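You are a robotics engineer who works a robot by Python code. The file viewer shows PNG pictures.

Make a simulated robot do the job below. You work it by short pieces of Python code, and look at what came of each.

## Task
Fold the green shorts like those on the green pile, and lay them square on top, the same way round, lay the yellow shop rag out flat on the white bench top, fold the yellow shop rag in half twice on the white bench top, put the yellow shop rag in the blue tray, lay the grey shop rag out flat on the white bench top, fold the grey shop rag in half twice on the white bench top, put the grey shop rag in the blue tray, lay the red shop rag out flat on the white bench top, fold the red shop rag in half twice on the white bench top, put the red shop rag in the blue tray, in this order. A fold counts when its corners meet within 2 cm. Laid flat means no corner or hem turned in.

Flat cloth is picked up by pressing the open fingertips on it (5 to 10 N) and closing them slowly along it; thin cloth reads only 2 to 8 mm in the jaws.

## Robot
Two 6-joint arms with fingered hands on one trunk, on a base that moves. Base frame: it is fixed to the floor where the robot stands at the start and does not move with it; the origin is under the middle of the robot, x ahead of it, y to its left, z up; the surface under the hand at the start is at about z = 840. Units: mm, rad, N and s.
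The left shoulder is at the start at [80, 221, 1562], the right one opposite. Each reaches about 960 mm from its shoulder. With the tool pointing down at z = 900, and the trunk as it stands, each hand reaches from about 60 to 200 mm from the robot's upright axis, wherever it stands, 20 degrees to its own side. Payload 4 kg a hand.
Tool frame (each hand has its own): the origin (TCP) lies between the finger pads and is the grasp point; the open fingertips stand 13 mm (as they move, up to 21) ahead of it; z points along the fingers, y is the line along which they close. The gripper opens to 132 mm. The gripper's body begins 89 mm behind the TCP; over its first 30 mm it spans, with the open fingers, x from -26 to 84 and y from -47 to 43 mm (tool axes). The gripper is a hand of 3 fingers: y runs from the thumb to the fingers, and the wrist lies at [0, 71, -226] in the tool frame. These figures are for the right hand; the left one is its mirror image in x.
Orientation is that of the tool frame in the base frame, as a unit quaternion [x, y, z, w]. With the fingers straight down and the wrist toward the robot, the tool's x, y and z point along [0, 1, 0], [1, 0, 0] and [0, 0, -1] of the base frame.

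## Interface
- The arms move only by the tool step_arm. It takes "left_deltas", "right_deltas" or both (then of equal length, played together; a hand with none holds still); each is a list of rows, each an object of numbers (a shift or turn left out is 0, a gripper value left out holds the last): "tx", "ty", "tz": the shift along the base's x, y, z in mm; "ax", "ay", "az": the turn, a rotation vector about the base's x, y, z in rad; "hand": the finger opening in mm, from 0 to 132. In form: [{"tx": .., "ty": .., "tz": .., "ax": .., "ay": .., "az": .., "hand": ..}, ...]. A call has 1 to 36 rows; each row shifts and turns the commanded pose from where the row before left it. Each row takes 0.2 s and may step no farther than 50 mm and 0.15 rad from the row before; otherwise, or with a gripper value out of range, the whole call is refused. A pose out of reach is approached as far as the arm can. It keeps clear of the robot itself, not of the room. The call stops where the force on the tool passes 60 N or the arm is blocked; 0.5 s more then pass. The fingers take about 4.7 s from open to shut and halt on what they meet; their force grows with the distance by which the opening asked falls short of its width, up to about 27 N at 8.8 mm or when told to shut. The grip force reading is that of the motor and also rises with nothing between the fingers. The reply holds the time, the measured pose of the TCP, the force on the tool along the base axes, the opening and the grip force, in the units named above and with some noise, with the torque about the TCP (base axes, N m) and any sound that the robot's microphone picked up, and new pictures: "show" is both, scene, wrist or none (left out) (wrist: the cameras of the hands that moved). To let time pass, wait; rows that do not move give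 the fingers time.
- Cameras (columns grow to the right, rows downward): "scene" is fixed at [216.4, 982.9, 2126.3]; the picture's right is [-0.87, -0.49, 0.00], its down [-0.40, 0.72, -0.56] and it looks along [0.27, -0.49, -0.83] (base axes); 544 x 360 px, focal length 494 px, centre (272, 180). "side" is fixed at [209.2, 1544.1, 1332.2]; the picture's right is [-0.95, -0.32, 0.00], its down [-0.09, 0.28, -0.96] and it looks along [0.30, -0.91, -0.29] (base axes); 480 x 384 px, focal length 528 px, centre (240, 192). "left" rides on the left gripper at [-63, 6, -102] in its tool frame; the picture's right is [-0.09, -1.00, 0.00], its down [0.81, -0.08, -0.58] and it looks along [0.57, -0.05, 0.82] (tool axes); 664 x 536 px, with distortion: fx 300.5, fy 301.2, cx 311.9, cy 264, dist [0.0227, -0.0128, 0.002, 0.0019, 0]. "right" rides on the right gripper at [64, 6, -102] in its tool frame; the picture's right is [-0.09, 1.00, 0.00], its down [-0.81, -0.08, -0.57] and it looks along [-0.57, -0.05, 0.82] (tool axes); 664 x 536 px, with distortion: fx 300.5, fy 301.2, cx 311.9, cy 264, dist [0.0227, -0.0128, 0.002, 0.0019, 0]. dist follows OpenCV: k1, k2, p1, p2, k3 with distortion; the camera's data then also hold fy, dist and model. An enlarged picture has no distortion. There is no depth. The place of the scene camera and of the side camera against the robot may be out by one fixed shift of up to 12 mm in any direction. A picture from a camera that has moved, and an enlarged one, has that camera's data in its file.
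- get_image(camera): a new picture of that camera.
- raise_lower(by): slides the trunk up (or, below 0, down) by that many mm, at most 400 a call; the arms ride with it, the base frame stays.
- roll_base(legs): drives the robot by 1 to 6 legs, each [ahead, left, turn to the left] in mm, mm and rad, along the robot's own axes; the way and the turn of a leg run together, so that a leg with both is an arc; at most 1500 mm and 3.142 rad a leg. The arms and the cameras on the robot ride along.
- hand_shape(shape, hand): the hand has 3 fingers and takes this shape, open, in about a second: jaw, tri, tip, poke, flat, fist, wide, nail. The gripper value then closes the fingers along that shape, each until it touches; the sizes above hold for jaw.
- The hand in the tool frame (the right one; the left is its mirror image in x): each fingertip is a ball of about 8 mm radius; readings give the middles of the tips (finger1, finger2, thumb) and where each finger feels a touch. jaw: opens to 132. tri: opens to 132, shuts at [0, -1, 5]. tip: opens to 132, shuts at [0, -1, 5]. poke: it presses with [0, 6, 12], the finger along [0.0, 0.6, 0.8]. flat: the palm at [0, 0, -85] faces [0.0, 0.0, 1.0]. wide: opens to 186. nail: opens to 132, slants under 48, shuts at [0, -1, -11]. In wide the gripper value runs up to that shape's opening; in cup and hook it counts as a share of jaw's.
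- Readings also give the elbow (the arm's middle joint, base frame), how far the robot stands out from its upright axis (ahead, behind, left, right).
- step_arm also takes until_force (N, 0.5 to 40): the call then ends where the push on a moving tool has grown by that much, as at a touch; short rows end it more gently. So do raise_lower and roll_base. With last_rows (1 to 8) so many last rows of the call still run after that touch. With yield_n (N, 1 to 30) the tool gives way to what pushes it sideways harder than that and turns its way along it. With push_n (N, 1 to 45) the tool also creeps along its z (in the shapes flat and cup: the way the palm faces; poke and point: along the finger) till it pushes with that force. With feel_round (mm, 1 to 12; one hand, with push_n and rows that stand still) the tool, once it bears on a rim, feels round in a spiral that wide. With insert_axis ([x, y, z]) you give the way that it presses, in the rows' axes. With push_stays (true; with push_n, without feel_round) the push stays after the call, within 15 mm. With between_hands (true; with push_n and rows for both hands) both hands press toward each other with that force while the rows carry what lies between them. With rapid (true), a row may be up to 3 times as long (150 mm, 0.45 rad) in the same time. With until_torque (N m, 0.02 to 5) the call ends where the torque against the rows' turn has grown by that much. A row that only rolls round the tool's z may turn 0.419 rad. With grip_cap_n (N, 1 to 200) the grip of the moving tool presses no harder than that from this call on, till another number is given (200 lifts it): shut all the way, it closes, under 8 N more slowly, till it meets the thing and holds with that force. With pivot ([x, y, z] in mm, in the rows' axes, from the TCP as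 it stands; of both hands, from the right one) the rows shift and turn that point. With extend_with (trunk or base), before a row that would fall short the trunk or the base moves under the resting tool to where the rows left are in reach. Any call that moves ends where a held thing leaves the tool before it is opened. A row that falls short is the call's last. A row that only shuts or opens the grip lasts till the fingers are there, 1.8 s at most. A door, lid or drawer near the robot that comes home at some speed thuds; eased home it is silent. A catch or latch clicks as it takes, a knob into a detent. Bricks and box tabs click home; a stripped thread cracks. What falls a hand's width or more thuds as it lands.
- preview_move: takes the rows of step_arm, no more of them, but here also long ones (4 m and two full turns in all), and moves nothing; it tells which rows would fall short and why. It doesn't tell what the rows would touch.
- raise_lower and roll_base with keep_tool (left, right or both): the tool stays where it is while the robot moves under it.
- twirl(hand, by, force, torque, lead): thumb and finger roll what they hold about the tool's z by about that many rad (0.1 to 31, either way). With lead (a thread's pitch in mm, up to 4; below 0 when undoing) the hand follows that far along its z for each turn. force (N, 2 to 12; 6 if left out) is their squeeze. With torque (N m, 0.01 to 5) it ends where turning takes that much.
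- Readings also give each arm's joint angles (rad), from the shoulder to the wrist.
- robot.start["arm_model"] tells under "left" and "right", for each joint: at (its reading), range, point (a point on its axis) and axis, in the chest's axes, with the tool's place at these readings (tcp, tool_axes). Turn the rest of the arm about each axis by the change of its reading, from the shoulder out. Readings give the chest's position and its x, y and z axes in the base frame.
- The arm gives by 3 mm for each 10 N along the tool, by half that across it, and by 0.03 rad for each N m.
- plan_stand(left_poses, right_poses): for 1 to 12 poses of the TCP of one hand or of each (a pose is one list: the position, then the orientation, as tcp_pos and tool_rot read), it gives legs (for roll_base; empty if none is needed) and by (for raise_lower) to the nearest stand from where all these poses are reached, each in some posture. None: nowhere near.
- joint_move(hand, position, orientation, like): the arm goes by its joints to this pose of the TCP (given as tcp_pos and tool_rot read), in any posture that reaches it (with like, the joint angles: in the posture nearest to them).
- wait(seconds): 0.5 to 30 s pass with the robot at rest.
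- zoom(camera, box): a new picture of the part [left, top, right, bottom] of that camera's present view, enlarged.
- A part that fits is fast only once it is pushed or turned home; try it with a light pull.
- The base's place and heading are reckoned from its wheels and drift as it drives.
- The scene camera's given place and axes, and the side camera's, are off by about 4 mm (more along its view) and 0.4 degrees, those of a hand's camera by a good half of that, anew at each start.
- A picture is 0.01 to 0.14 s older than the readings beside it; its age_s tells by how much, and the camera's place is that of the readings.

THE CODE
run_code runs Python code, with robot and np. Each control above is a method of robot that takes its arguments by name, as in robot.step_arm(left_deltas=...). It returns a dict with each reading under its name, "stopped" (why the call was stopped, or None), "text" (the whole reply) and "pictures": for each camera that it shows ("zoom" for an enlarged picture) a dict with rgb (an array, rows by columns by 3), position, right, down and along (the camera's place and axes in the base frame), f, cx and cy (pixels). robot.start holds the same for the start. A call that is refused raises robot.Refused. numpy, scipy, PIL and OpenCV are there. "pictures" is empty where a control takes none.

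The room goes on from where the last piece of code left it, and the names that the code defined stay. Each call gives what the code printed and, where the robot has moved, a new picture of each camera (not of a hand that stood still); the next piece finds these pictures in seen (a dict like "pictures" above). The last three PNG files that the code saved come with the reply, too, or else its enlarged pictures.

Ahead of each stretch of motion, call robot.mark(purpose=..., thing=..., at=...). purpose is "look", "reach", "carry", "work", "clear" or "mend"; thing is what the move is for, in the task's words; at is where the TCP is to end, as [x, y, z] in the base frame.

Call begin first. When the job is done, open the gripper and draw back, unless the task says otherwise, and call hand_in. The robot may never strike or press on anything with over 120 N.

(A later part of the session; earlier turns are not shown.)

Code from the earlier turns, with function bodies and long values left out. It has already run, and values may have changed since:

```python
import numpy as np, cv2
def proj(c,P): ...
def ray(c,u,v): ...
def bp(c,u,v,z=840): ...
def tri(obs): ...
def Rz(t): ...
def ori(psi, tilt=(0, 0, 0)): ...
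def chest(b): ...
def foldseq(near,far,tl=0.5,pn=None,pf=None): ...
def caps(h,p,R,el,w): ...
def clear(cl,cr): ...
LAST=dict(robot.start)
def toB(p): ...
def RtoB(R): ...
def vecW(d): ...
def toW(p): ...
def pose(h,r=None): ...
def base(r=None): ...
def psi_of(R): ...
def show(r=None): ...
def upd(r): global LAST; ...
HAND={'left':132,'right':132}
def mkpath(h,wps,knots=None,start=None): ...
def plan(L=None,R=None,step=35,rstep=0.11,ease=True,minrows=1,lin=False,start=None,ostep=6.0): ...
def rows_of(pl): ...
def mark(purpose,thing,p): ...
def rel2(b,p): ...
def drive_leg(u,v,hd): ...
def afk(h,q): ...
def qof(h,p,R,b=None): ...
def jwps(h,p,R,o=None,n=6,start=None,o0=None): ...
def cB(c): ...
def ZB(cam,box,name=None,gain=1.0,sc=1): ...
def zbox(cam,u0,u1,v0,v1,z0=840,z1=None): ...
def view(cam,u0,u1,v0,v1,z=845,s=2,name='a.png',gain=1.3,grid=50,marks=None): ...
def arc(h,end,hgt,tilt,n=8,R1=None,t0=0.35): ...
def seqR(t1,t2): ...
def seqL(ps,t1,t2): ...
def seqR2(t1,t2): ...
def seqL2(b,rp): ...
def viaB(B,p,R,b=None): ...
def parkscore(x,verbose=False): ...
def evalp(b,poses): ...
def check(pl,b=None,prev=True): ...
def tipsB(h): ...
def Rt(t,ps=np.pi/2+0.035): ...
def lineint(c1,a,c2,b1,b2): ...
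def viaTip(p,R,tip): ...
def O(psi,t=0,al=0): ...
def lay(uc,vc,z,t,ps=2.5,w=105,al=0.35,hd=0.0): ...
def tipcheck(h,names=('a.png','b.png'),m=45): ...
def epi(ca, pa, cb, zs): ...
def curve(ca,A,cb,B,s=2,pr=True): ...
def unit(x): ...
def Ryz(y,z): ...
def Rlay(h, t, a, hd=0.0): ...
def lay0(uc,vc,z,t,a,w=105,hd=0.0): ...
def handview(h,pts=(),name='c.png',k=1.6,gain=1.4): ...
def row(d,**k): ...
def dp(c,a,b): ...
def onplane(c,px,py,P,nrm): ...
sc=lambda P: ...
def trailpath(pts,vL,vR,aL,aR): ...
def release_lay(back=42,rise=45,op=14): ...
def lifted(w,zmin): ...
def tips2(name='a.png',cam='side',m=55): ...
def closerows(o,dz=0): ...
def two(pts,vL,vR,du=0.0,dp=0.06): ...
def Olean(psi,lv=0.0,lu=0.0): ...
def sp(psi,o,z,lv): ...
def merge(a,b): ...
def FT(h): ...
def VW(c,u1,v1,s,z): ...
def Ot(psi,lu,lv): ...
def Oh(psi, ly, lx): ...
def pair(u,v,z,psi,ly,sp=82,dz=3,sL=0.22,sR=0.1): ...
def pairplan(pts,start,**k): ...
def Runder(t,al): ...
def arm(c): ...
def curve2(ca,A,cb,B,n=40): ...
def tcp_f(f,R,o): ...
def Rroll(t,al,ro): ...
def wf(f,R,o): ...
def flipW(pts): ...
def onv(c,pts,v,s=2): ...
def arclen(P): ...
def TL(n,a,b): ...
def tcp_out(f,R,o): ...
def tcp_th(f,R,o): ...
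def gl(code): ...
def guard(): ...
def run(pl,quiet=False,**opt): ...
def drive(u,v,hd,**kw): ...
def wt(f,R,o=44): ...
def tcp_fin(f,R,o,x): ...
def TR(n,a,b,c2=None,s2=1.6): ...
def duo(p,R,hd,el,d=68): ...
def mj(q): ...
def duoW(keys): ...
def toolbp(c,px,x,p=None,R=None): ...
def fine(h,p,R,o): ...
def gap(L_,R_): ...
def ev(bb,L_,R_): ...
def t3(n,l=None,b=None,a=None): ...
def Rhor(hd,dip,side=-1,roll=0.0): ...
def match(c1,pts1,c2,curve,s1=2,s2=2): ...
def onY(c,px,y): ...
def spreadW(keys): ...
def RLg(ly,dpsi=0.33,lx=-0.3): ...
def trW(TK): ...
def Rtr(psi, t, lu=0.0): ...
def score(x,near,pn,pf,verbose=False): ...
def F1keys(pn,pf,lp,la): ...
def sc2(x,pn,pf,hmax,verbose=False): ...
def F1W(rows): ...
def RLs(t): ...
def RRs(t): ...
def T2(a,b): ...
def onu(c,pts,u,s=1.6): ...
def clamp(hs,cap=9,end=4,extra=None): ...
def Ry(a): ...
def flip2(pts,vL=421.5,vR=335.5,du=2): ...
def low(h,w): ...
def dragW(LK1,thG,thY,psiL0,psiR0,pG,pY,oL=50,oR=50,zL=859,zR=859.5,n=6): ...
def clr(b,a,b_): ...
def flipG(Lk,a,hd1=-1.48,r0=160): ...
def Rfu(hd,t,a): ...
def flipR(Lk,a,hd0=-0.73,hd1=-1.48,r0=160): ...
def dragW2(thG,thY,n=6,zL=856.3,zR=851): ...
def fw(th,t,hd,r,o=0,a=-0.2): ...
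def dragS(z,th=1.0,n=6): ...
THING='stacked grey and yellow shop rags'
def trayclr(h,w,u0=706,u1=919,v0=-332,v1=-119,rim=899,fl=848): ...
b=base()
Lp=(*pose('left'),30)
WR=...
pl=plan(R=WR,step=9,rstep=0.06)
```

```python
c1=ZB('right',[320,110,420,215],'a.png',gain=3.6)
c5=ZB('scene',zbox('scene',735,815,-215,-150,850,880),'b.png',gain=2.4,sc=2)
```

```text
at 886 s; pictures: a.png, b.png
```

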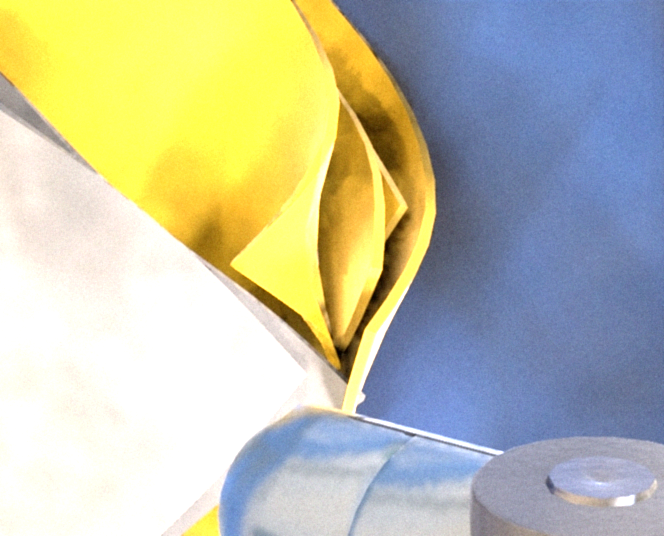

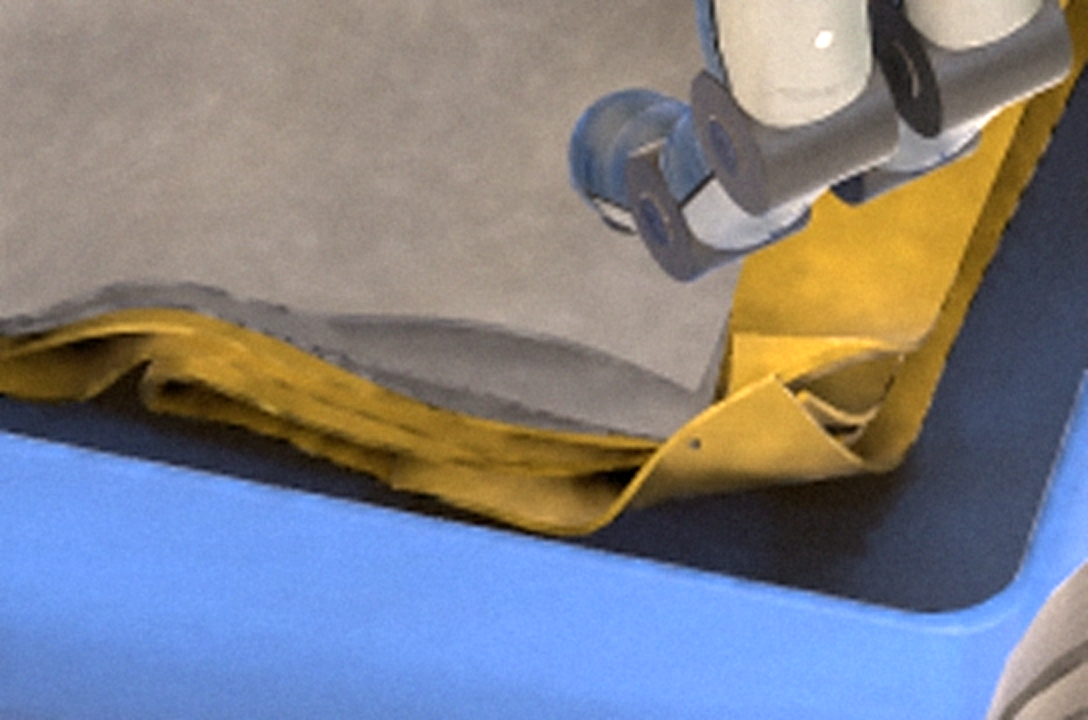

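```python
c5a=arm(c5)
def t2(a,b_): return tri([(c1,*a),(c5a,b_[0]/2,b_[1]/2)])
R_={}
for nm,a,b_ in[('link',(362,398),(695,443)),('T',(233,265),(735,337)),('m2',(345,345),(800,395)),('m1',(408,208),(897,378)),('Qp',(305,370),(700,390))]:
    R_[nm]=t2(a,b_);print(nm,R_[nm])
print('A',[ (z,bp(c5a,775/2,375/2,z),proj(c1,bp(c5a,775/2,375/2,z)).round()) for z in(865,870,875,880,885)])
```

```text
link (array([ 755. , -167.8,  867.9]), [3.6, 3.6])
T (array([ 755.4, -187.6,  865.7]), [3.9, 3.9])
m2 (array([ 746.7, -174.4,  873.9]), [7.1, 7.1])
m1 (array([ 735.1, -180.4,  872. ]), [5.7, 5.7])
Qp (array([ 756.3, -174.6,  870. ]), [3.9, 3.9])
A [(865, array([ 745.3, -182. ,  865. ]), array([370., 208.])), (870, array([ 744.2, -177.7,  870. ]), array([402., 245.])), (875, array([ 743. , -173.4,  875. ]), array([436., 283.])), (880, array([ 741.8, -169.1,  880. ]), array([472., 322.])), (885, array([ 740.7, -164.8,  885. ]), array([509., 365.]))]
at 886 s; pictures: none, as the robot has not moved
```

```python
c1_old=c1
mark('clear',THING,(735,-120,965))
pl=plan(R=[((745,-135,962),Rfu(-0.6,0.22,0),36)],step=20)
if check(pl): run(pl,quiet=True)
cc=cB(robot.get_image(camera='right')['pictures']['right'])
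q=proj(cc,np.array([752,-175,868.]));print(q)
c2=ZB('right',[int(q[0]-42),int(q[1]-36),int(q[0]+42),int(q[1]+36)],'a.png',gain=2.8)
c5=ZB('scene',zbox('scene',735,815,-215,-150,850,880),'b.png',gain=2.2,sc=2)
c6=ZB('scene',zbox('scene',700,925,-340,-120,850,900),'c.png',gain=2.2)
```

```text
rows 5 margin(row,joint) {'right': (0.81, 4, 4)} clear (203, 5)
every row is in reach
[296.3565375  121.98709841]
at 887 s; pictures: scene, right, side, a.png, b.png, c.png
```

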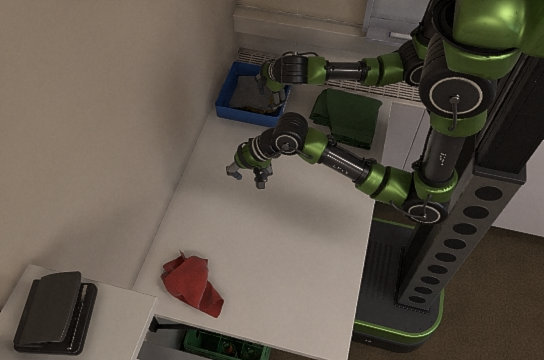

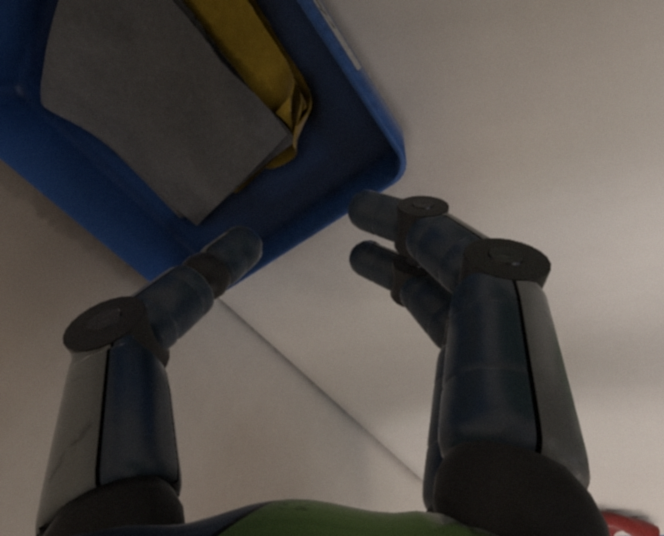

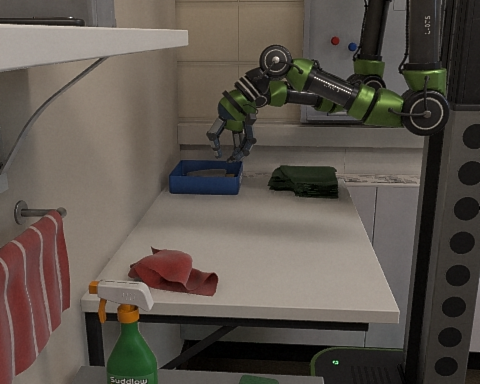

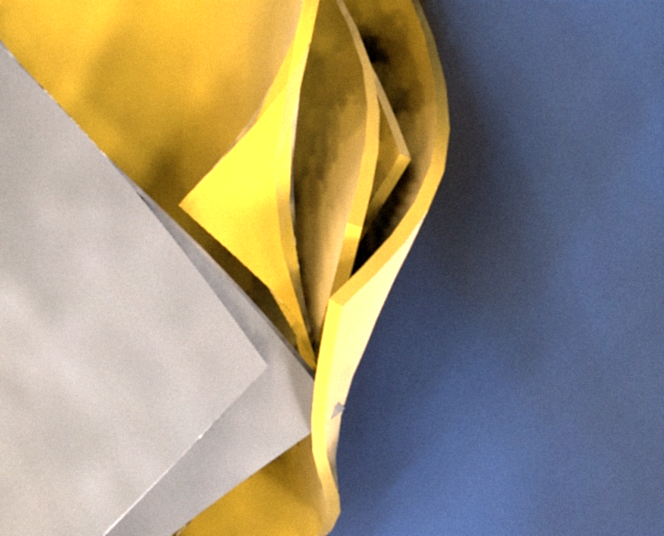

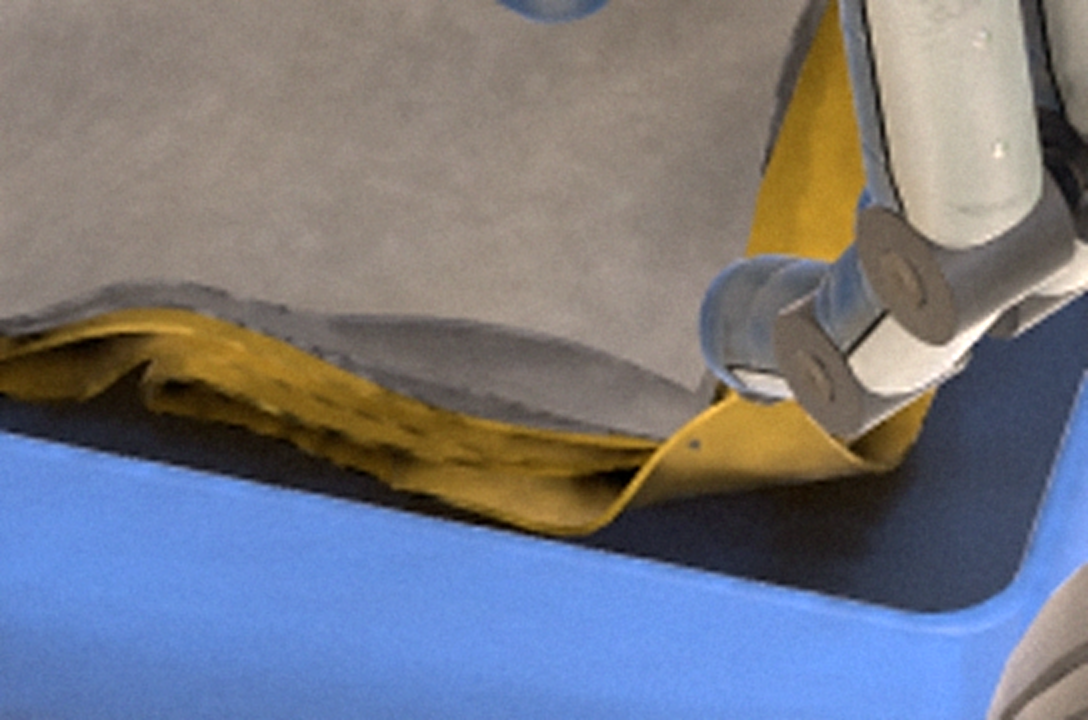

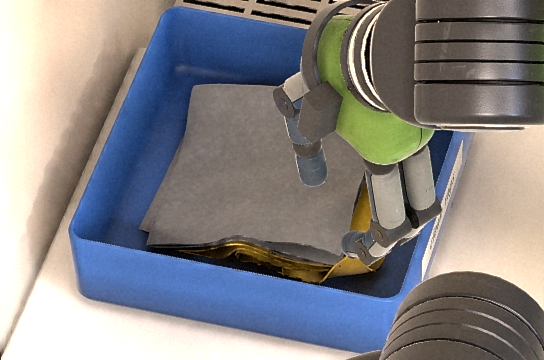

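```python
from scipy.optimize import least_squares
obs={'link':[(362,398),(338,410),(695,443)],'T':[(233,265),(182,207),(735,337)],'m2':[(378,280),(350,230),(800,395)],'m1':[(408,208),(405,160),None],'Qp':[(305,370),(266,367),(700,390)],'A':[(368,330),(335,300),(775,375)]}
names=list(obs)
def res(x):
    o=[];off=x[:3]
    cs_=dict(c5a);cs_['position']=c5a['position']+off
    for i,n_ in enumerate(names):
        P=x[3+3*i:6+3*i]
        for cam,ob,s in zip((c1_old,c2,cs_),obs[n_],(1,1,2)):
            if ob is None: continue
            d=ray(cam,ob[0]/s,ob[1]/s);o+=list(np.cross(d,P-cam['position']))
    return np.r_[o,off*0.02]
x0=np.r_[0,0,0,np.tile([750,-175,865],len(names))]
sol=least_squares(res,x0);print(sol.x[:3].round(1),np.abs(sol.fun).max().round(1))
PP={n_:sol.x[3+3*i:6+3*i] for i,n_ in enumerate(names)}
for n_ in names: print(n_,PP[n_].round(1))
for a,b_ in[('A','T'),('A','m1'),('A','m2'),('T','m1'),('T','m2'),('m1','m2'),('link','Qp')]: print(a,b_,np.linalg.norm(PP[a]-PP[b_]).round(1))
```

```text
[7.8 5.2 2.4] 0.4
link [ 760.4 -166.9  863.7]
T [ 761.2 -187.3  860.9]
m2 [ 749.7 -176.3  865.4]
m1 [ 744.6 -178.1  857.5]
Qp [ 762.  -173.7  865.7]
A [ 752.2 -173.6  871.1]
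A T 19.3
A m1 16.2
A m2 6.8
T m1 19.3
T m2 16.5
m1 m2 9.5
link Qp 7.3
at 887 s; pictures: none, as the robot has not moved
```

```python
for hd in(-0.49,-0.8,-1.1):
  for t in(0.12,0.0):
    R_=Rfu(hd,t,0);y_=-np.array([np.cos(hd),np.sin(hd),0])
    f0=np.array([760,-188,866.]);f1=f0+y_*13+[0,0,-1]
    w0=(tcp_fin(f0,R_,12,-12),R_,12);w1=(tcp_fin(f1,R_,25,-12),R_,25)
    print(hd,t,trayclr('right',w0),trayclr('right',w1),ev(b,Lp,w1).split()[1],(w1[0]+R_@np.array([0,-21.5,4])).round(0),(w1[0]+R_@np.array([12,20.5,5])).round(0))
```

```text
-0.49 0.12 (12, 9) (2, 8) R0.74/5 [ 780. -212.  871.] [ 737. -203.  865.]
-0.49 0.0 (17, 9) (6, 8) R0.62/5 [ 780. -212.  866.] [ 737. -203.  865.]
-0.8 0.12 (10, 9) (2, 8) R0.94/4 [ 771. -217.  871.] [ 734. -195.  865.]
-0.8 0.0 (14, 9) (6, 8) R0.91/4 [ 772. -217.  866.] [ 734. -195.  865.]
-1.1 0.12 (12, 9) (7, 8) R0.71/4 [ 762. -219.  871.] [ 733. -187.  865.]
-1.1 0.0 (14, 9) (9, 8) R0.72/4 [ 762. -219.  866.] [ 733. -187.  865.]
at 887 s; pictures: none, as the robot has not moved
```

```python
RT_=Rfu(-0.55,0.06,0)
f0=np.array([760,-187,866.])
p0=tcp_fin(f0,RT_,10,-12)
mark('mend','yellow shop rag',p0)
pl=plan(R=[(p0+[-5,12,55],RT_,14),(p0+[0,0,20],RT_,10),(p0+[0,0,9],RT_,10)],step=18)
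if check(pl): run(pl,quiet=True)
print(tipsB('right').round(1))
c2=ZB('right',[260,150,420,310],'a.png',gain=3.2)
c5=ZB('scene',zbox('scene',725,815,-225,-150,850,890),'b.png',gain=2.2)
```

```text
rows 9 margin(row,joint) {'right': (0.68, 6, 5)} clear (204, 0)
every row is in reach
[[ 747.8 -207.7  875.6]
 [ 762.4 -188.   875.8]
 [ 774.2 -209.6  879.1]]
at 889 s; pictures: scene, right, side, a.png, b.png
```

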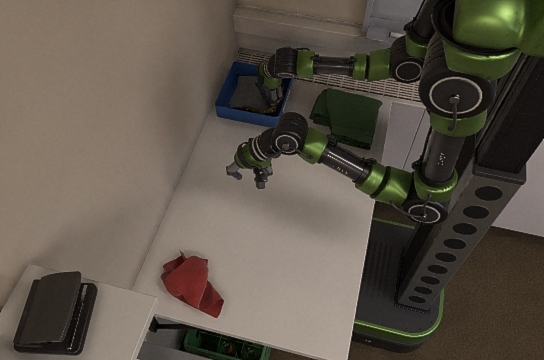

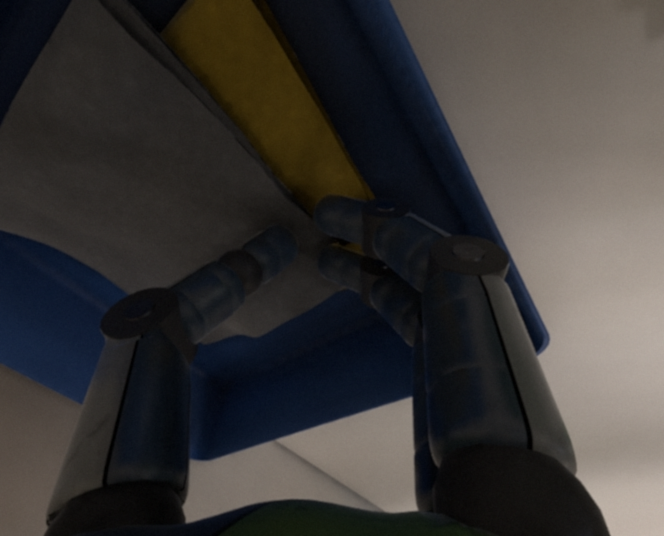

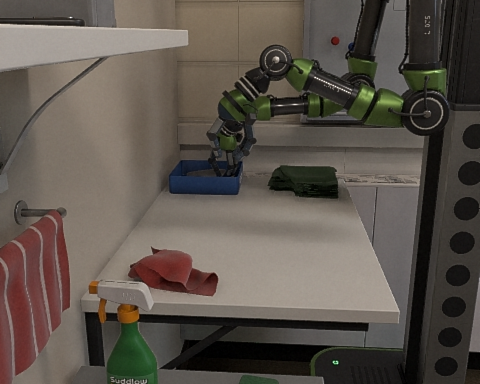

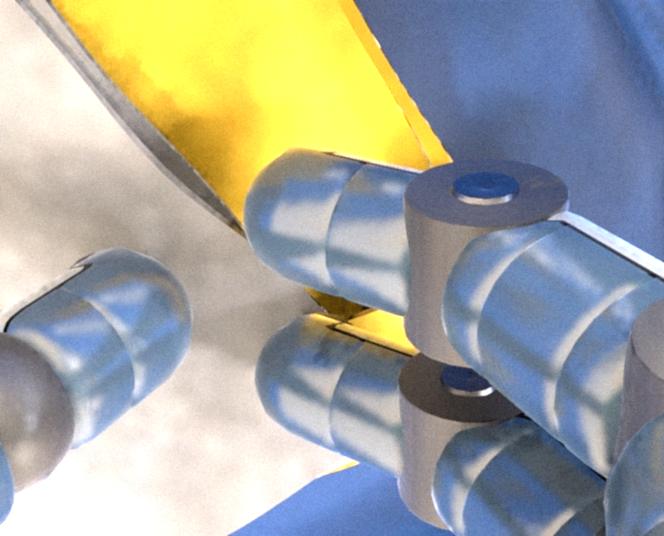

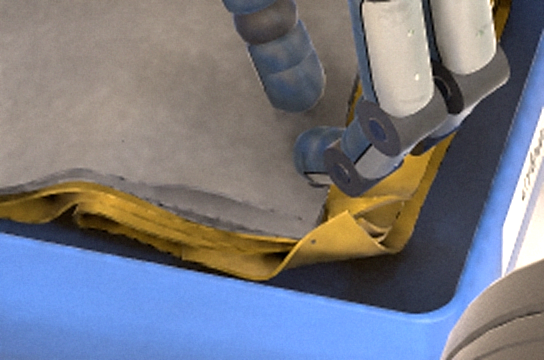

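```python
r=upd(robot.step_arm(right_deltas=[row([-2,1,-3]),row([-1,0.5,-3]),row([0,0,-2]),row([0,0,-1.5]),row([0,0,-1.2])]));show();print(tipsB('right').round(1))
dd=np.array([np.cos(-0.55),np.sin(-0.55),0])
r=upd(robot.step_arm(right_deltas=[row(dd*0.7,hand=17),row(dd*0.7,hand=24),row(dd*0.7,hand=31),{},{}]));HAND['right']=31;show();print(tipsB('right').round(1))
mark('clear','yellow shop rag',(748,-138,960))
pR,RR_=pose('right')
pl=plan(R=[(pR+[2,-1,25],RR_,31),((760,-175,935),Rfu(-0.58,0.15,0),34),((748,-138,960),Rfu(-0.6,0.22,0),36)],step=18)
if check(pl): run(pl,quiet=True)
cc=cB(robot.get_image(camera='right')['pictures']['right'])
q=proj(cc,np.array([754,-178,866.]))
c2=ZB('right',[int(q[0]-42),int(q[1]-36),int(q[0]+42),int(q[1]+36)],'a.png',gain=2.8)
c5=ZB('scene',zbox('scene',735,815,-215,-150,850,880),'b.png',gain=2.2,sc=2)
```

```text
t 890.8 stopped None base [ 224.97   16.7     0.   1535.3 ]
left [ 700.   218.1 1050.3] psi -2.69 z [ 0.2  -0.15 -0.97] F [ 0.4 -0.1 -0.8] open 28.3 grip 0.0 q [-0.06 -0.21  2.19 -0.23 -1.16 -2.56]
right [ 760.8 -202.1  870.5] psi 2.59 z [ 0.06 -0.03 -1.  ] F [-0.1  0.7  0.4] open 7.1 grip 0.9 q [-0.12  0.03  1.45 -0.57 -0.92 -2.24]
  | right joints allow a turn about the tool's z of: [5.585, -0.349]
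  | stops so far: 2, the hardest at 65 N
[[ 745.4 -206.4  864.8]
 [ 757.6 -186.   865.1]
 [ 770.4 -207.9  868.8]]
t 893.0 stopped None base [ 225.07   16.68    0.   1535.3 ]
left [ 700.   218.1 1050.2] psi -2.69 z [ 0.2  -0.15 -0.97] F [-0.  -0.2 -0.7] open 28.3 grip 0.0 q [-0.06 -0.21  2.19 -0.23 -1.16 -2.56]
right [ 763.  -202.8  870.4] psi 2.59 z [ 0.06 -0.03 -1.  ] F [-0.2  0.6  0.6] open 31.3 grip 0.1 q [-0.12  0.04  1.44 -0.57 -0.91 -2.24]
  | right joints allow a turn about the tool's z of: [5.585, -0.349]
  | stops so far: 2, the hardest at 65 N
[[ 736.2 -200.2  863.3]
 [ 751.  -180.8  864.3]
 [ 785.5 -216.2  868. ]]
rows 9 margin(row,joint) {'right': (0.72, 2, 5)} clear (206, 9)
every row is in reach
at 895 s; pictures: scene, right, side, a.png, b.png
```

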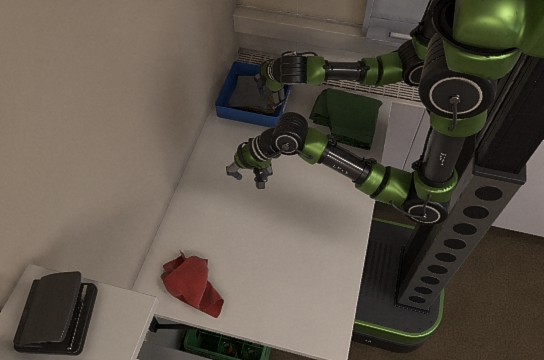

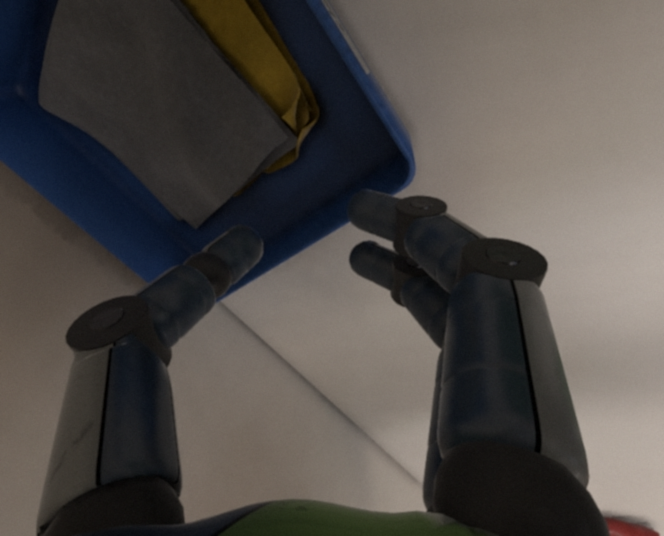

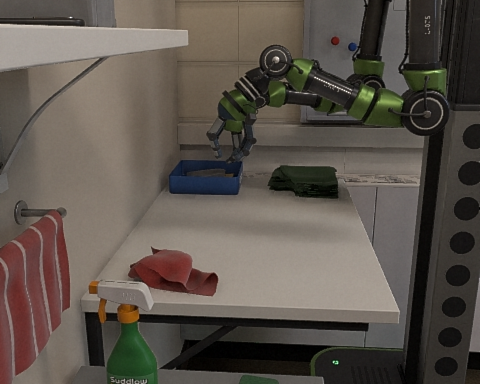

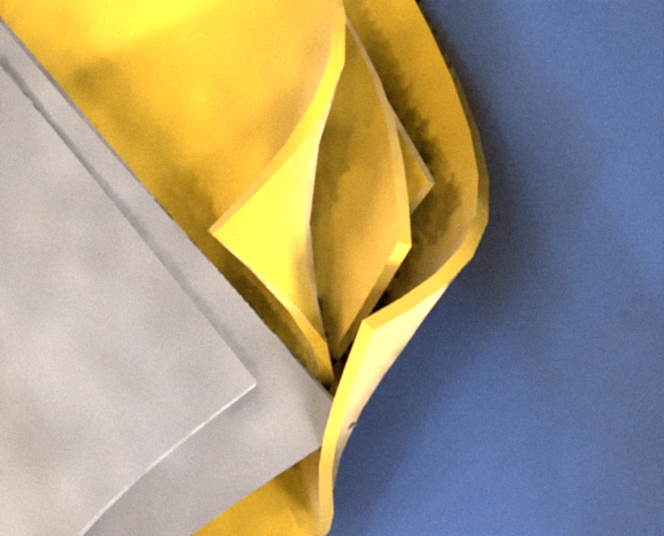

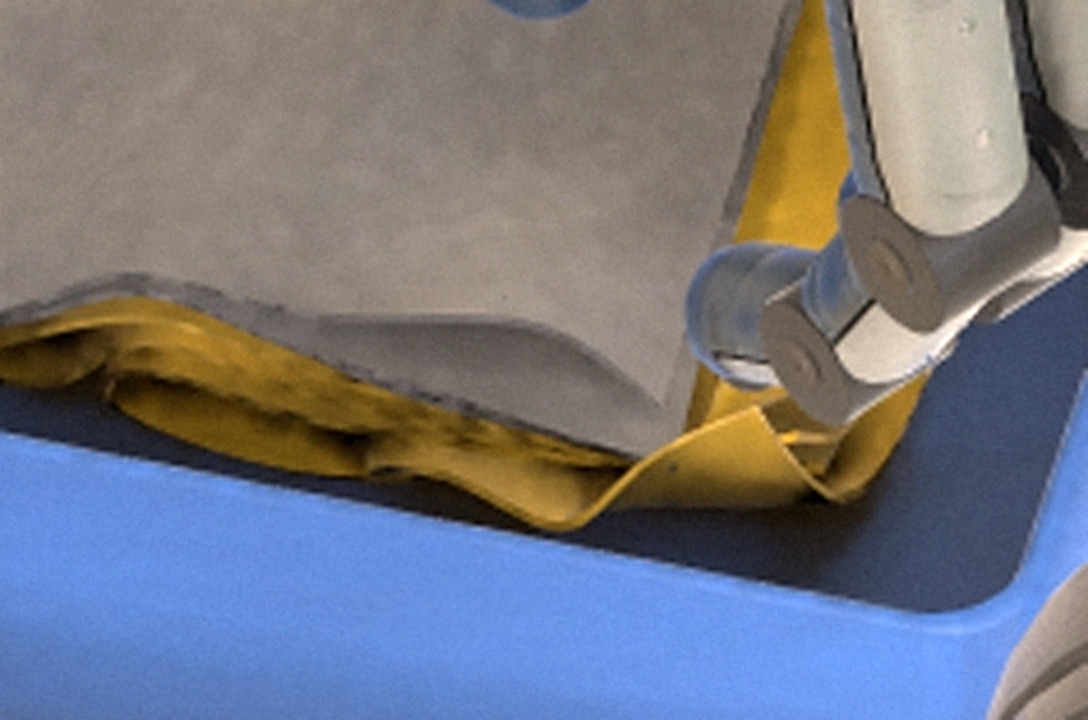

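```python
Tt=bp(c2,212,233,860);print(Tt,bp(c2,352,425,863))
RT_=Rfu(-0.4,0.0,0)
f0=np.array([Tt[0]-1,Tt[1]+0.5,866.])
p0=tcp_fin(f0,RT_,10,-12)
mark('mend','yellow shop rag',p0)
pl=plan(R=[(p0+[-5,12,55],RT_,16),(p0+[0,0,20],RT_,12),(p0+[0,0,4],RT_,12)],step=18)
if check(pl):
    run(pl,quiet=True)
    r=upd(robot.step_arm(right_deltas=[row([0,0,-1.5])]*7,until_force=3.5));show();print(tipsB('right').round(1))
c3=ZB('right',[260,150,420,310],'a.png',gain=3.2)
c5=ZB('scene',zbox('scene',725,815,-225,-150,850,890),'b.png',gain=2.2)
```

```text
[ 762.7 -186.7  860. ] [ 761.9 -167.9  863. ]
rows 9 margin(row,joint) {'right': (0.45, 5, 5)} clear (208, 0)
every row is in reach
t 899.6 stopped stopped in row 7 (right hand): the force on the tool changed by as much as was asked; the commanded pose now lies on the row's line, as far along as the tool got base [ 225.16   16.65    0.   1535.3 ]
left [ 700.2  218.  1050.2] psi -2.69 z [ 0.2  -0.15 -0.97] F [ 0.3  0.1 -0.2] open 28.3 grip 0.1 q [-0.06 -0.21  2.19 -0.23 -1.16 -2.56]
right [ 769.5 -202.4  868.7] psi 2.73 z [ 0.  0. -1.] F [0.3 0.3 1.7] open 12.0 grip 0.0 q [-0.07  0.07  1.41 -0.39 -0.88 -2.5 ]
  | right joints allow a turn about the tool's z of: [5.76, -0.175]
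  | stops so far: 2, the hardest at 65 N
  | stopped in row 7 (right hand): the force on the tool changed by as much as was asked; the commanded pose now lies on the row's line, as far along as the tool got
[[ 751.6 -207.9  863.3]
 [ 761.6 -186.3  863.3]
 [ 783.5 -208.3  864.6]]
at 900 s; pictures: scene, right, side, a.png, b.png
```

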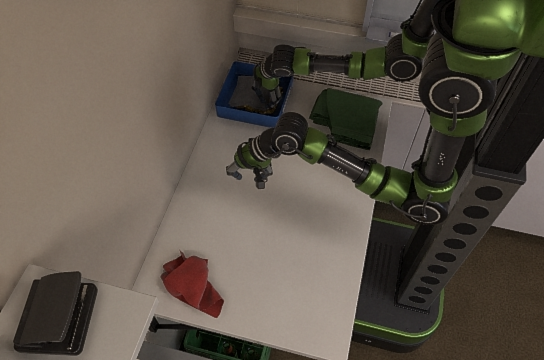

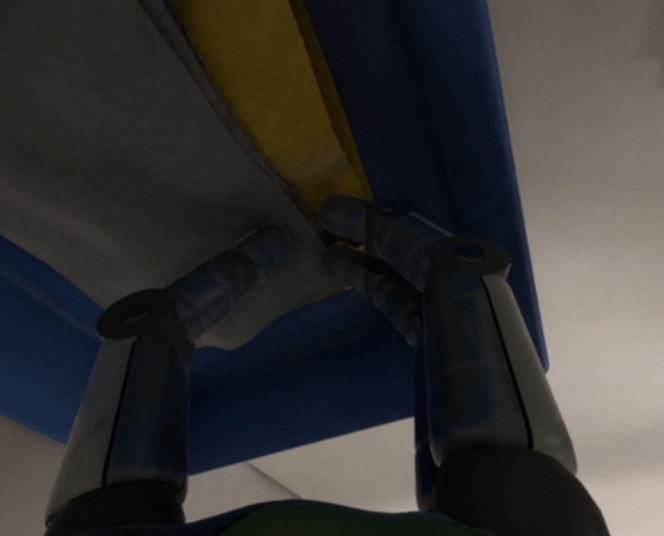

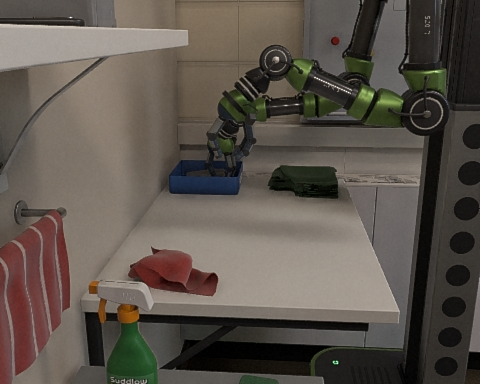

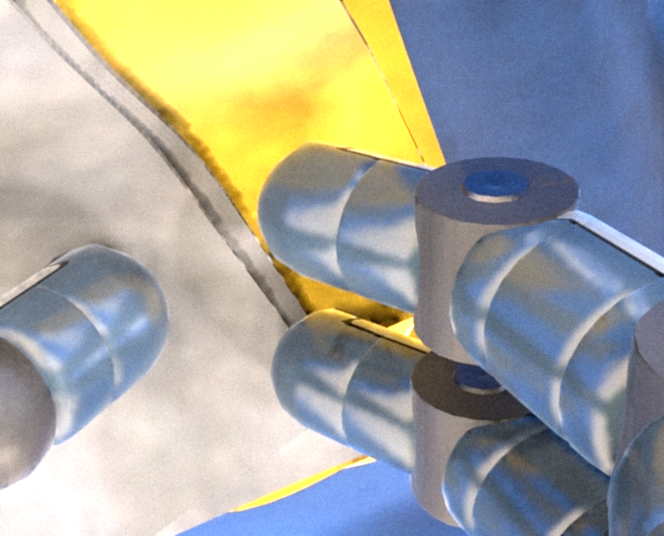

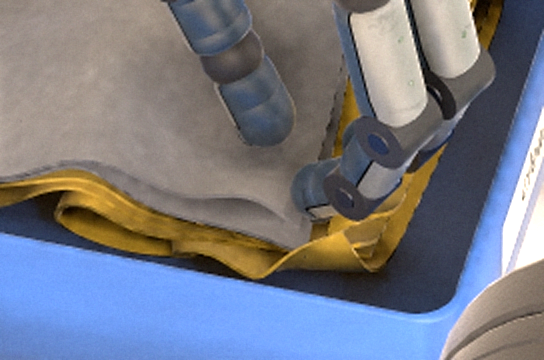

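```python
dd=np.array([np.cos(-0.4),np.sin(-0.4),0]);pR,RR_=pose('right')
W_=[(pR+[0,0,-1.3],RT_,12),(pR+dd*2+[0,0,-1.5],RT_,26),(pR+dd*4+[0,0,-1.7],RT_,40),(pR+dd*4.5+[0,0,-3],Rfu(-0.4,0.07,0),40)]
print([trayclr('right',w) for w in W_])
pl=plan(R=W_,step=2,rstep=0.03,ostep=4,ease=False)
run(pl);r=upd(robot.wait(seconds=1.0));print(tipsB('right').round(1))
c5=ZB('scene',zbox('scene',725,815,-225,-150,850,890),'c.png',gain=2.2)
mark('clear','yellow shop rag',(755,-130,960))
pR,RR_=pose('right')
pl=plan(R=[(pR+[2,-1,25],RR_,40),((765,-175,935),Rfu(-0.5,0.15,0),38),((755,-130,960),Rfu(-0.6,0.22,0),36)],step=18)
if check(pl): run(pl,quiet=True)
cc=cB(robot.get_image(camera='right')['pictures']['right'])
q=proj(cc,np.array([768,-182,864.]))
c2=ZB('right',[int(q[0]-45),int(q[1]-38),int(q[0]+45),int(q[1]+38)],'a.png',gain=2.8)
c5=ZB('scene',zbox('scene',735,825,-220,-150,850,880),'b.png',gain=2.2,sc=2)
```

```text
[(18, 5), (15, 5), (12, 5), (9, 2)]
t 902.1 stopped None base [ 224.68   16.78    0.   1535.3 ]
left [ 699.8  218.1 1050.3] psi -2.69 z [ 0.2  -0.15 -0.97] F [-0.9 -0.5  0.1] open 28.3 grip 0.1 q [-0.06 -0.21  2.19 -0.23 -1.16 -2.56]
right [ 773.2 -204.6  865.6] psi 2.75 z [ 0.06 -0.03 -1.  ] F [0.4 0.4 1.3] open 41.2 grip 0.1 q [-0.09  0.05  1.41 -0.47 -0.8  -2.45]
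  | right joints allow a turn about the tool's z of: [5.76, -0.349]
  | stops so far: 2, the hardest at 65 N
[[ 743.1 -205.   857.8]
 [ 752.8 -182.9  858.4]
 [ 800.9 -216.7  863.3]]
rows 10 margin(row,joint) {'right': (0.52, 2, 5)} clear (199, 10)
every row is in reach
at 906 s; pictures: scene, right, side, c.png, a.png, b.png
```

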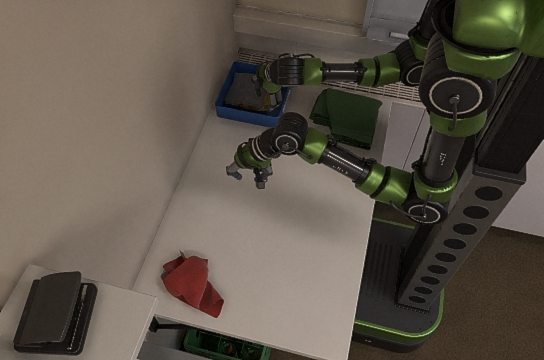

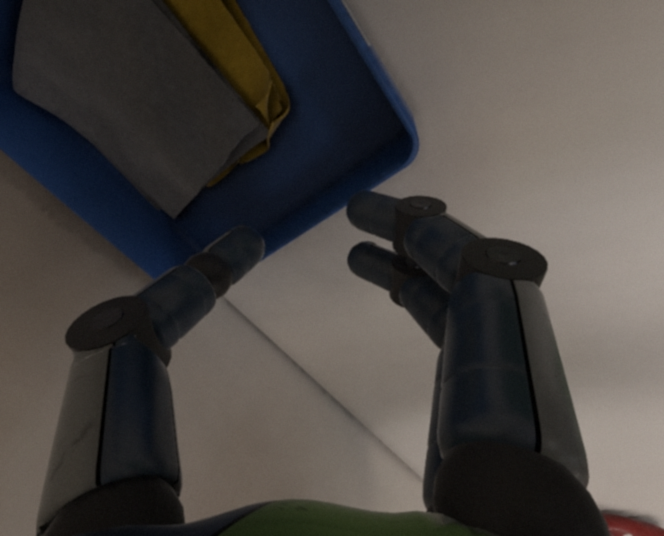

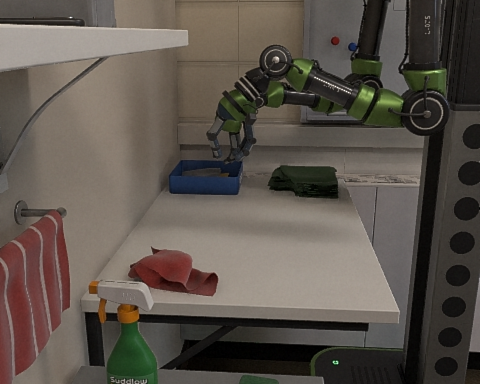

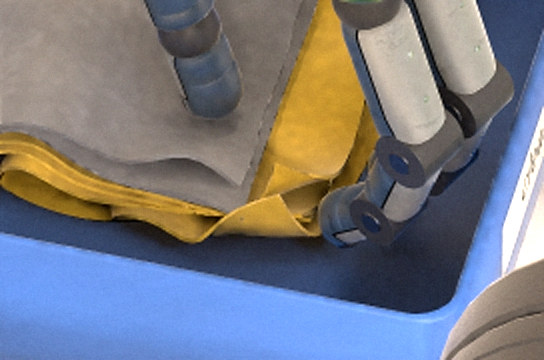

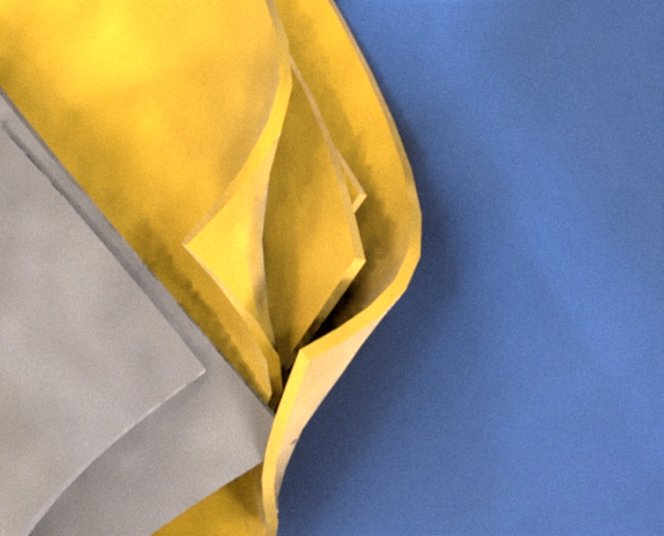

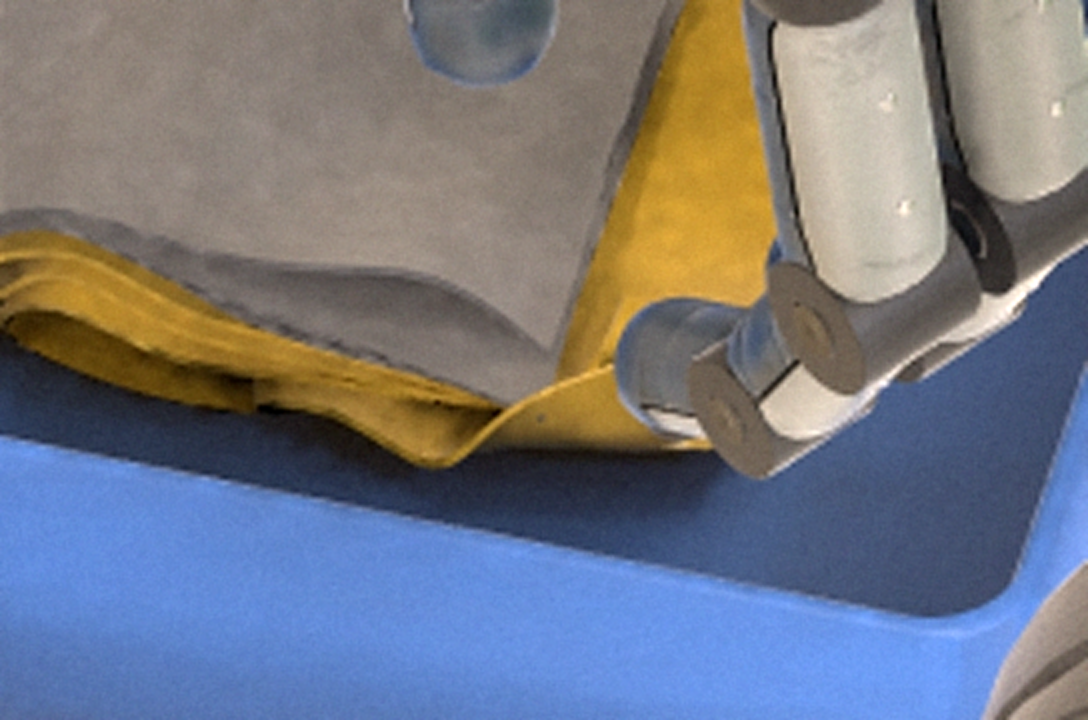

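```python
c5=ZB('scene',zbox('scene',680,915,355,555,840,900),'a.png',gain=1.9,sc=2)
cs=ZB('side',zbox('side',680,915,355,555,840,900),'b.png',gain=1.7,sc=2)
c6=ZB('scene',zbox('scene',700,925,-340,-120,850,900),'c.png',gain=2.2)
```

```text
at 906 s; pictures: a.png, b.png, c.png
```

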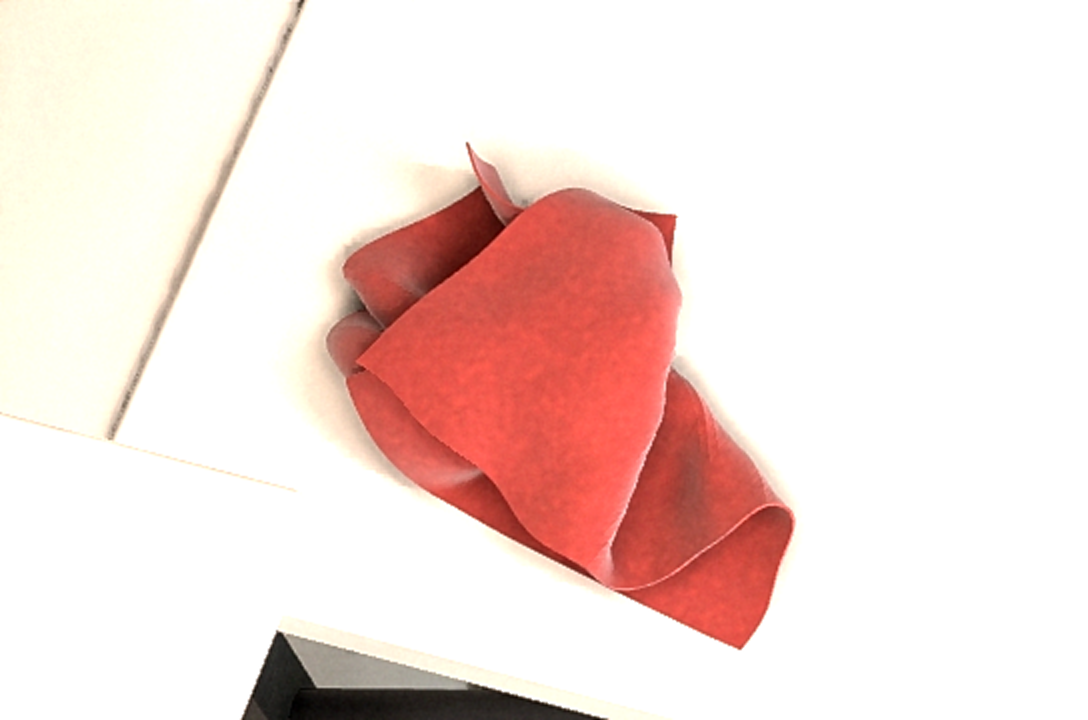

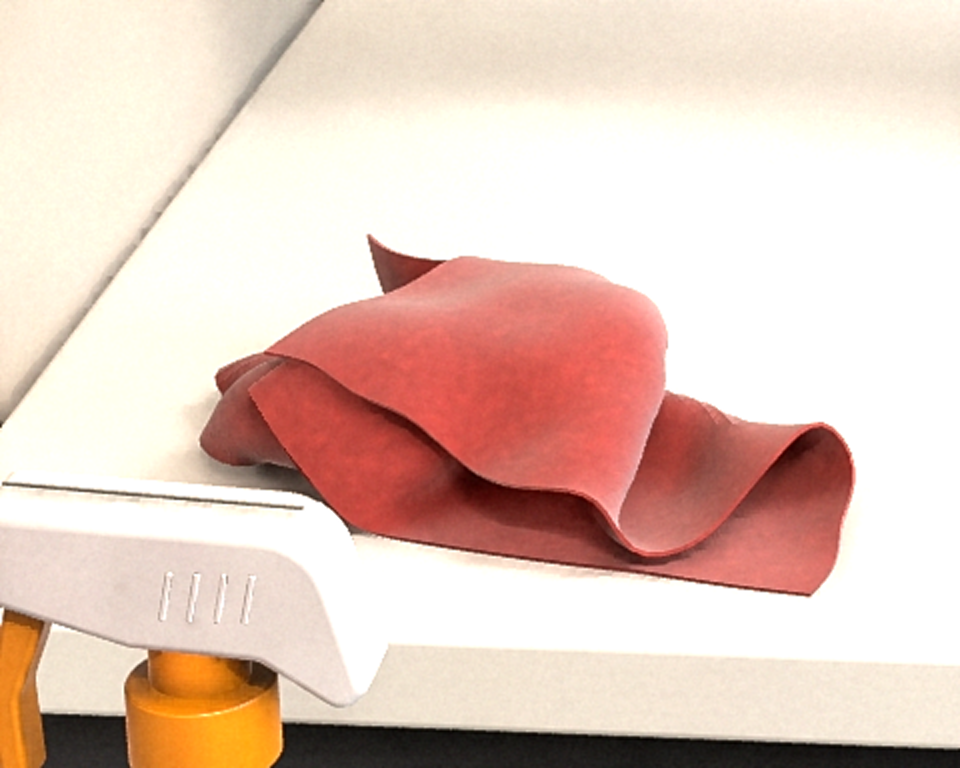

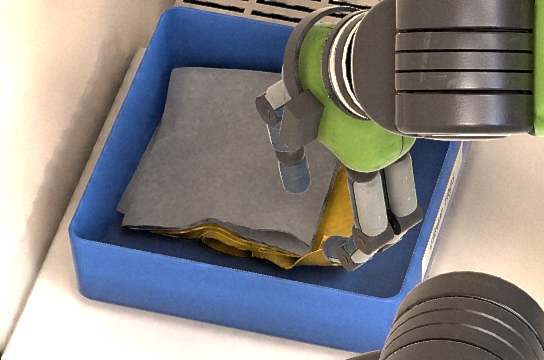

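```python
c5a=arm(c5);csa=arm(cs)
def t3_(a,b_): return tri([(c5a,a[0]/2,a[1]/2),(csa,b_[0]/2,b_[1]/2)])
print('K3',t3_((467,143),(369,236)),'K1',t3_((357,362),(266,352)),'K2',t3_((742,648),(810,595)),'K3b',t3_((525,208),(445,261)))
c0=cB(robot.get_image(camera='scene')['pictures']['scene'])
print([ (z,bp(c0,268,347,z),bp(c0,186,331,z)) for z in(0,150,300)])
cz=ZB('scene',[130,200,460,360],'a.png',gain=2.2)
cz2=ZB('side',[60,280,480,384],'b.png',gain=2.2)
print(LAST['stands out'], bp(c0,440,320,250),bp(c0,352,340,250))
```

```text
K3 (array([853.8, 392.9, 879.4]), [0.0, 0.0]) K1 (array([860.9, 486.6, 883.5]), [0.1, 0.1]) K2 (array([701.2, 540.3, 842.8]), [0.3, 0.3]) K3b (array([824.7, 413.1, 880.5]), [1.3, 1.3])
[(0, array([621. , 360.1,   0. ]), array([979.1, 382.6,   0. ])), (150, array([609.4, 398.2, 150. ]), array([942.2, 419.1, 150. ])), (300, array([597.8, 436.4, 300. ]), array([905.4, 455.6, 300. ]))]
[590.0, 290.0, 300.0, 310.0] [-10.3 161.9 250. ] [303.5 320.5 250. ]
at 906 s; pictures: a.png, b.png
```

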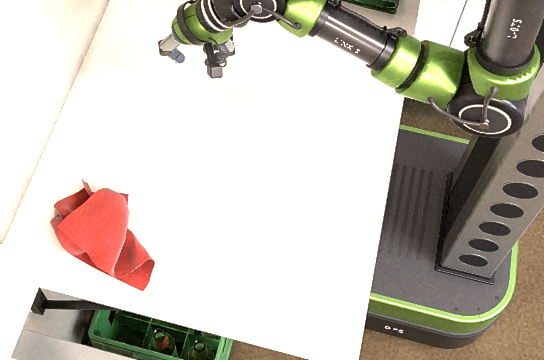

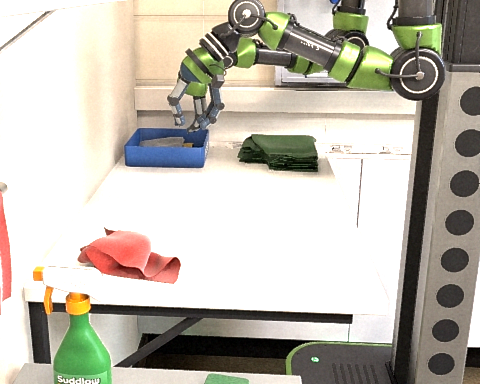

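```python
THING='red shop rag'
bb=np.array([225,220,0,1535.3]);d_=bb[:2]-base()[:2]
st={h:(pose(h)[0]+[d_[0],d_[1],0],pose(h)[1]) for h in('left','right')}
RK=Olean(-2.18,0.0,0.05)
WL=[((760,415,1010),Olean(-2.5,-0.1,0.15),28),((810,408,970),Olean(-2.3,-0.05,0.1),26),((835,405,945),RK,26),((845,403,925),RK,26)]
WR=[((745,50,1000),Olean(1.9,0.1,0.45),34),((735,20,1030),Olean(1.2,0.15,0.8),32),((725,-10,1050),Olean(0.6,0.25,1.1),30),((715,-30,1060),O(0.4,1.3,0.4),30)]
pl=plan(L=WL,R=WR,start=st,step=30,rstep=0.14)
check(pl,bb,prev=False)
print([ev(bb,(p_,RK),WR[-1]) for p_ in[(845,403,870)]])
HL=Rz(1.5)@O(0,1.45,0)@Rz(-0.88)
print(HL.round(2)); print((Rz(-1.5)@O(0,1.45,0)@Rz(0.88)).round(2))
print(ev(bb,((819,146,1232),HL),WR[-1]),ev((181,111,0,1535),((600,400,1050),O(-0.4,1.3,-0.4)),((775,185,1232),Rz(-1.5)@O(0,1.45,0)@Rz(0.88))))
```

```text
rows 21 margin(row,joint) {'left': (0.39, 0, 2), 'right': (0.22, 20, 2)} clear (195, 4)
['L0.51/4 R0.22/2']
[[-0.64 -0.76  0.07]
 [-0.05  0.13  0.99]
 [-0.77  0.63 -0.12]]
[[ 0.64 -0.76  0.07]
 [-0.05 -0.13 -0.99]
 [ 0.77  0.63 -0.12]]
L0.04/5 R0.22/2 L-0.03/2 R0.03/5
at 906 s; pictures: none, as the robot has not moved
```

```python
mark('reach',THING,(845,403,925))
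drive(225,220,0)
WR=[((755,50,1000),Olean(1.9,0.1,0.45),34),((755,20,1025),Olean(1.2,0.15,0.8),32),((755,-10,1040),Olean(0.6,0.25,1.1),30),((755,-30,1045),O(0.4,1.3,0.4),30)]
pl=plan(L=WL,R=WR,step=30,rstep=0.14)
if check(pl): run(pl)
cl=handview('left',name='a.png',gain=1.6)
cs=ZB('side',zbox('side',790,900,370,440,845,935),'b.png',gain=1.5)
cr=ZB('right',[0,0,664,536],'c.png',gain=1.5)
```

```text
t 907.9 stopped None base [ 224.51  226.02    0.   1535.3 ]
left [ 699.5  427.  1049.8] psi -2.69 z [ 0.2  -0.15 -0.97] F [-0.6 -0.2 -0.6] open 28.3 grip 0.1 q [-0.06 -0.21  2.19 -0.23 -1.16 -2.56]
right [754.1  79.4 959.8] psi 2.55 z [ 0.18 -0.12 -0.98] F [-0.4  0.5  0.6] open 37.0 grip 0.2 q [-0.38 -0.    1.7  -0.78 -1.2  -2.06]
  | stops so far: 2, the hardest at 65 N
rows 21 margin(row,joint) {'left': (0.39, 0, 2), 'right': (0.43, 18, 2)} clear (195, 4)
every row is in reach
t 912.5 stopped None base [ 225.02  222.79    0.   1535.3 ]
left [844.1 400.8 925.4] psi -2.18 z [ 0.05  0.   -1.  ] F [-0.7  0.4 -0.6] open 26.0 grip 0.1 q [-0.21  0.33  1.23 -0.68 -1.26 -1.85]
right [ 754.4  -32.  1045.3] psi 0.39 z [ 0.89  0.37 -0.27] F [-2.7 -1.9  1. ] open 29.7 grip 0.1 q [ 0.39 -0.25  1.96  0.43 -1.29 -0.81]
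  | left joints allow a turn about the tool's z of: [0.873, -5.061]
  | right joints allow a turn about the tool's z of: [4.189, -1.571]
  | stops so far: 2, the hardest at 65 N
at 913 s; pictures: scene, right, left, side, a.png, b.png, c.png
```

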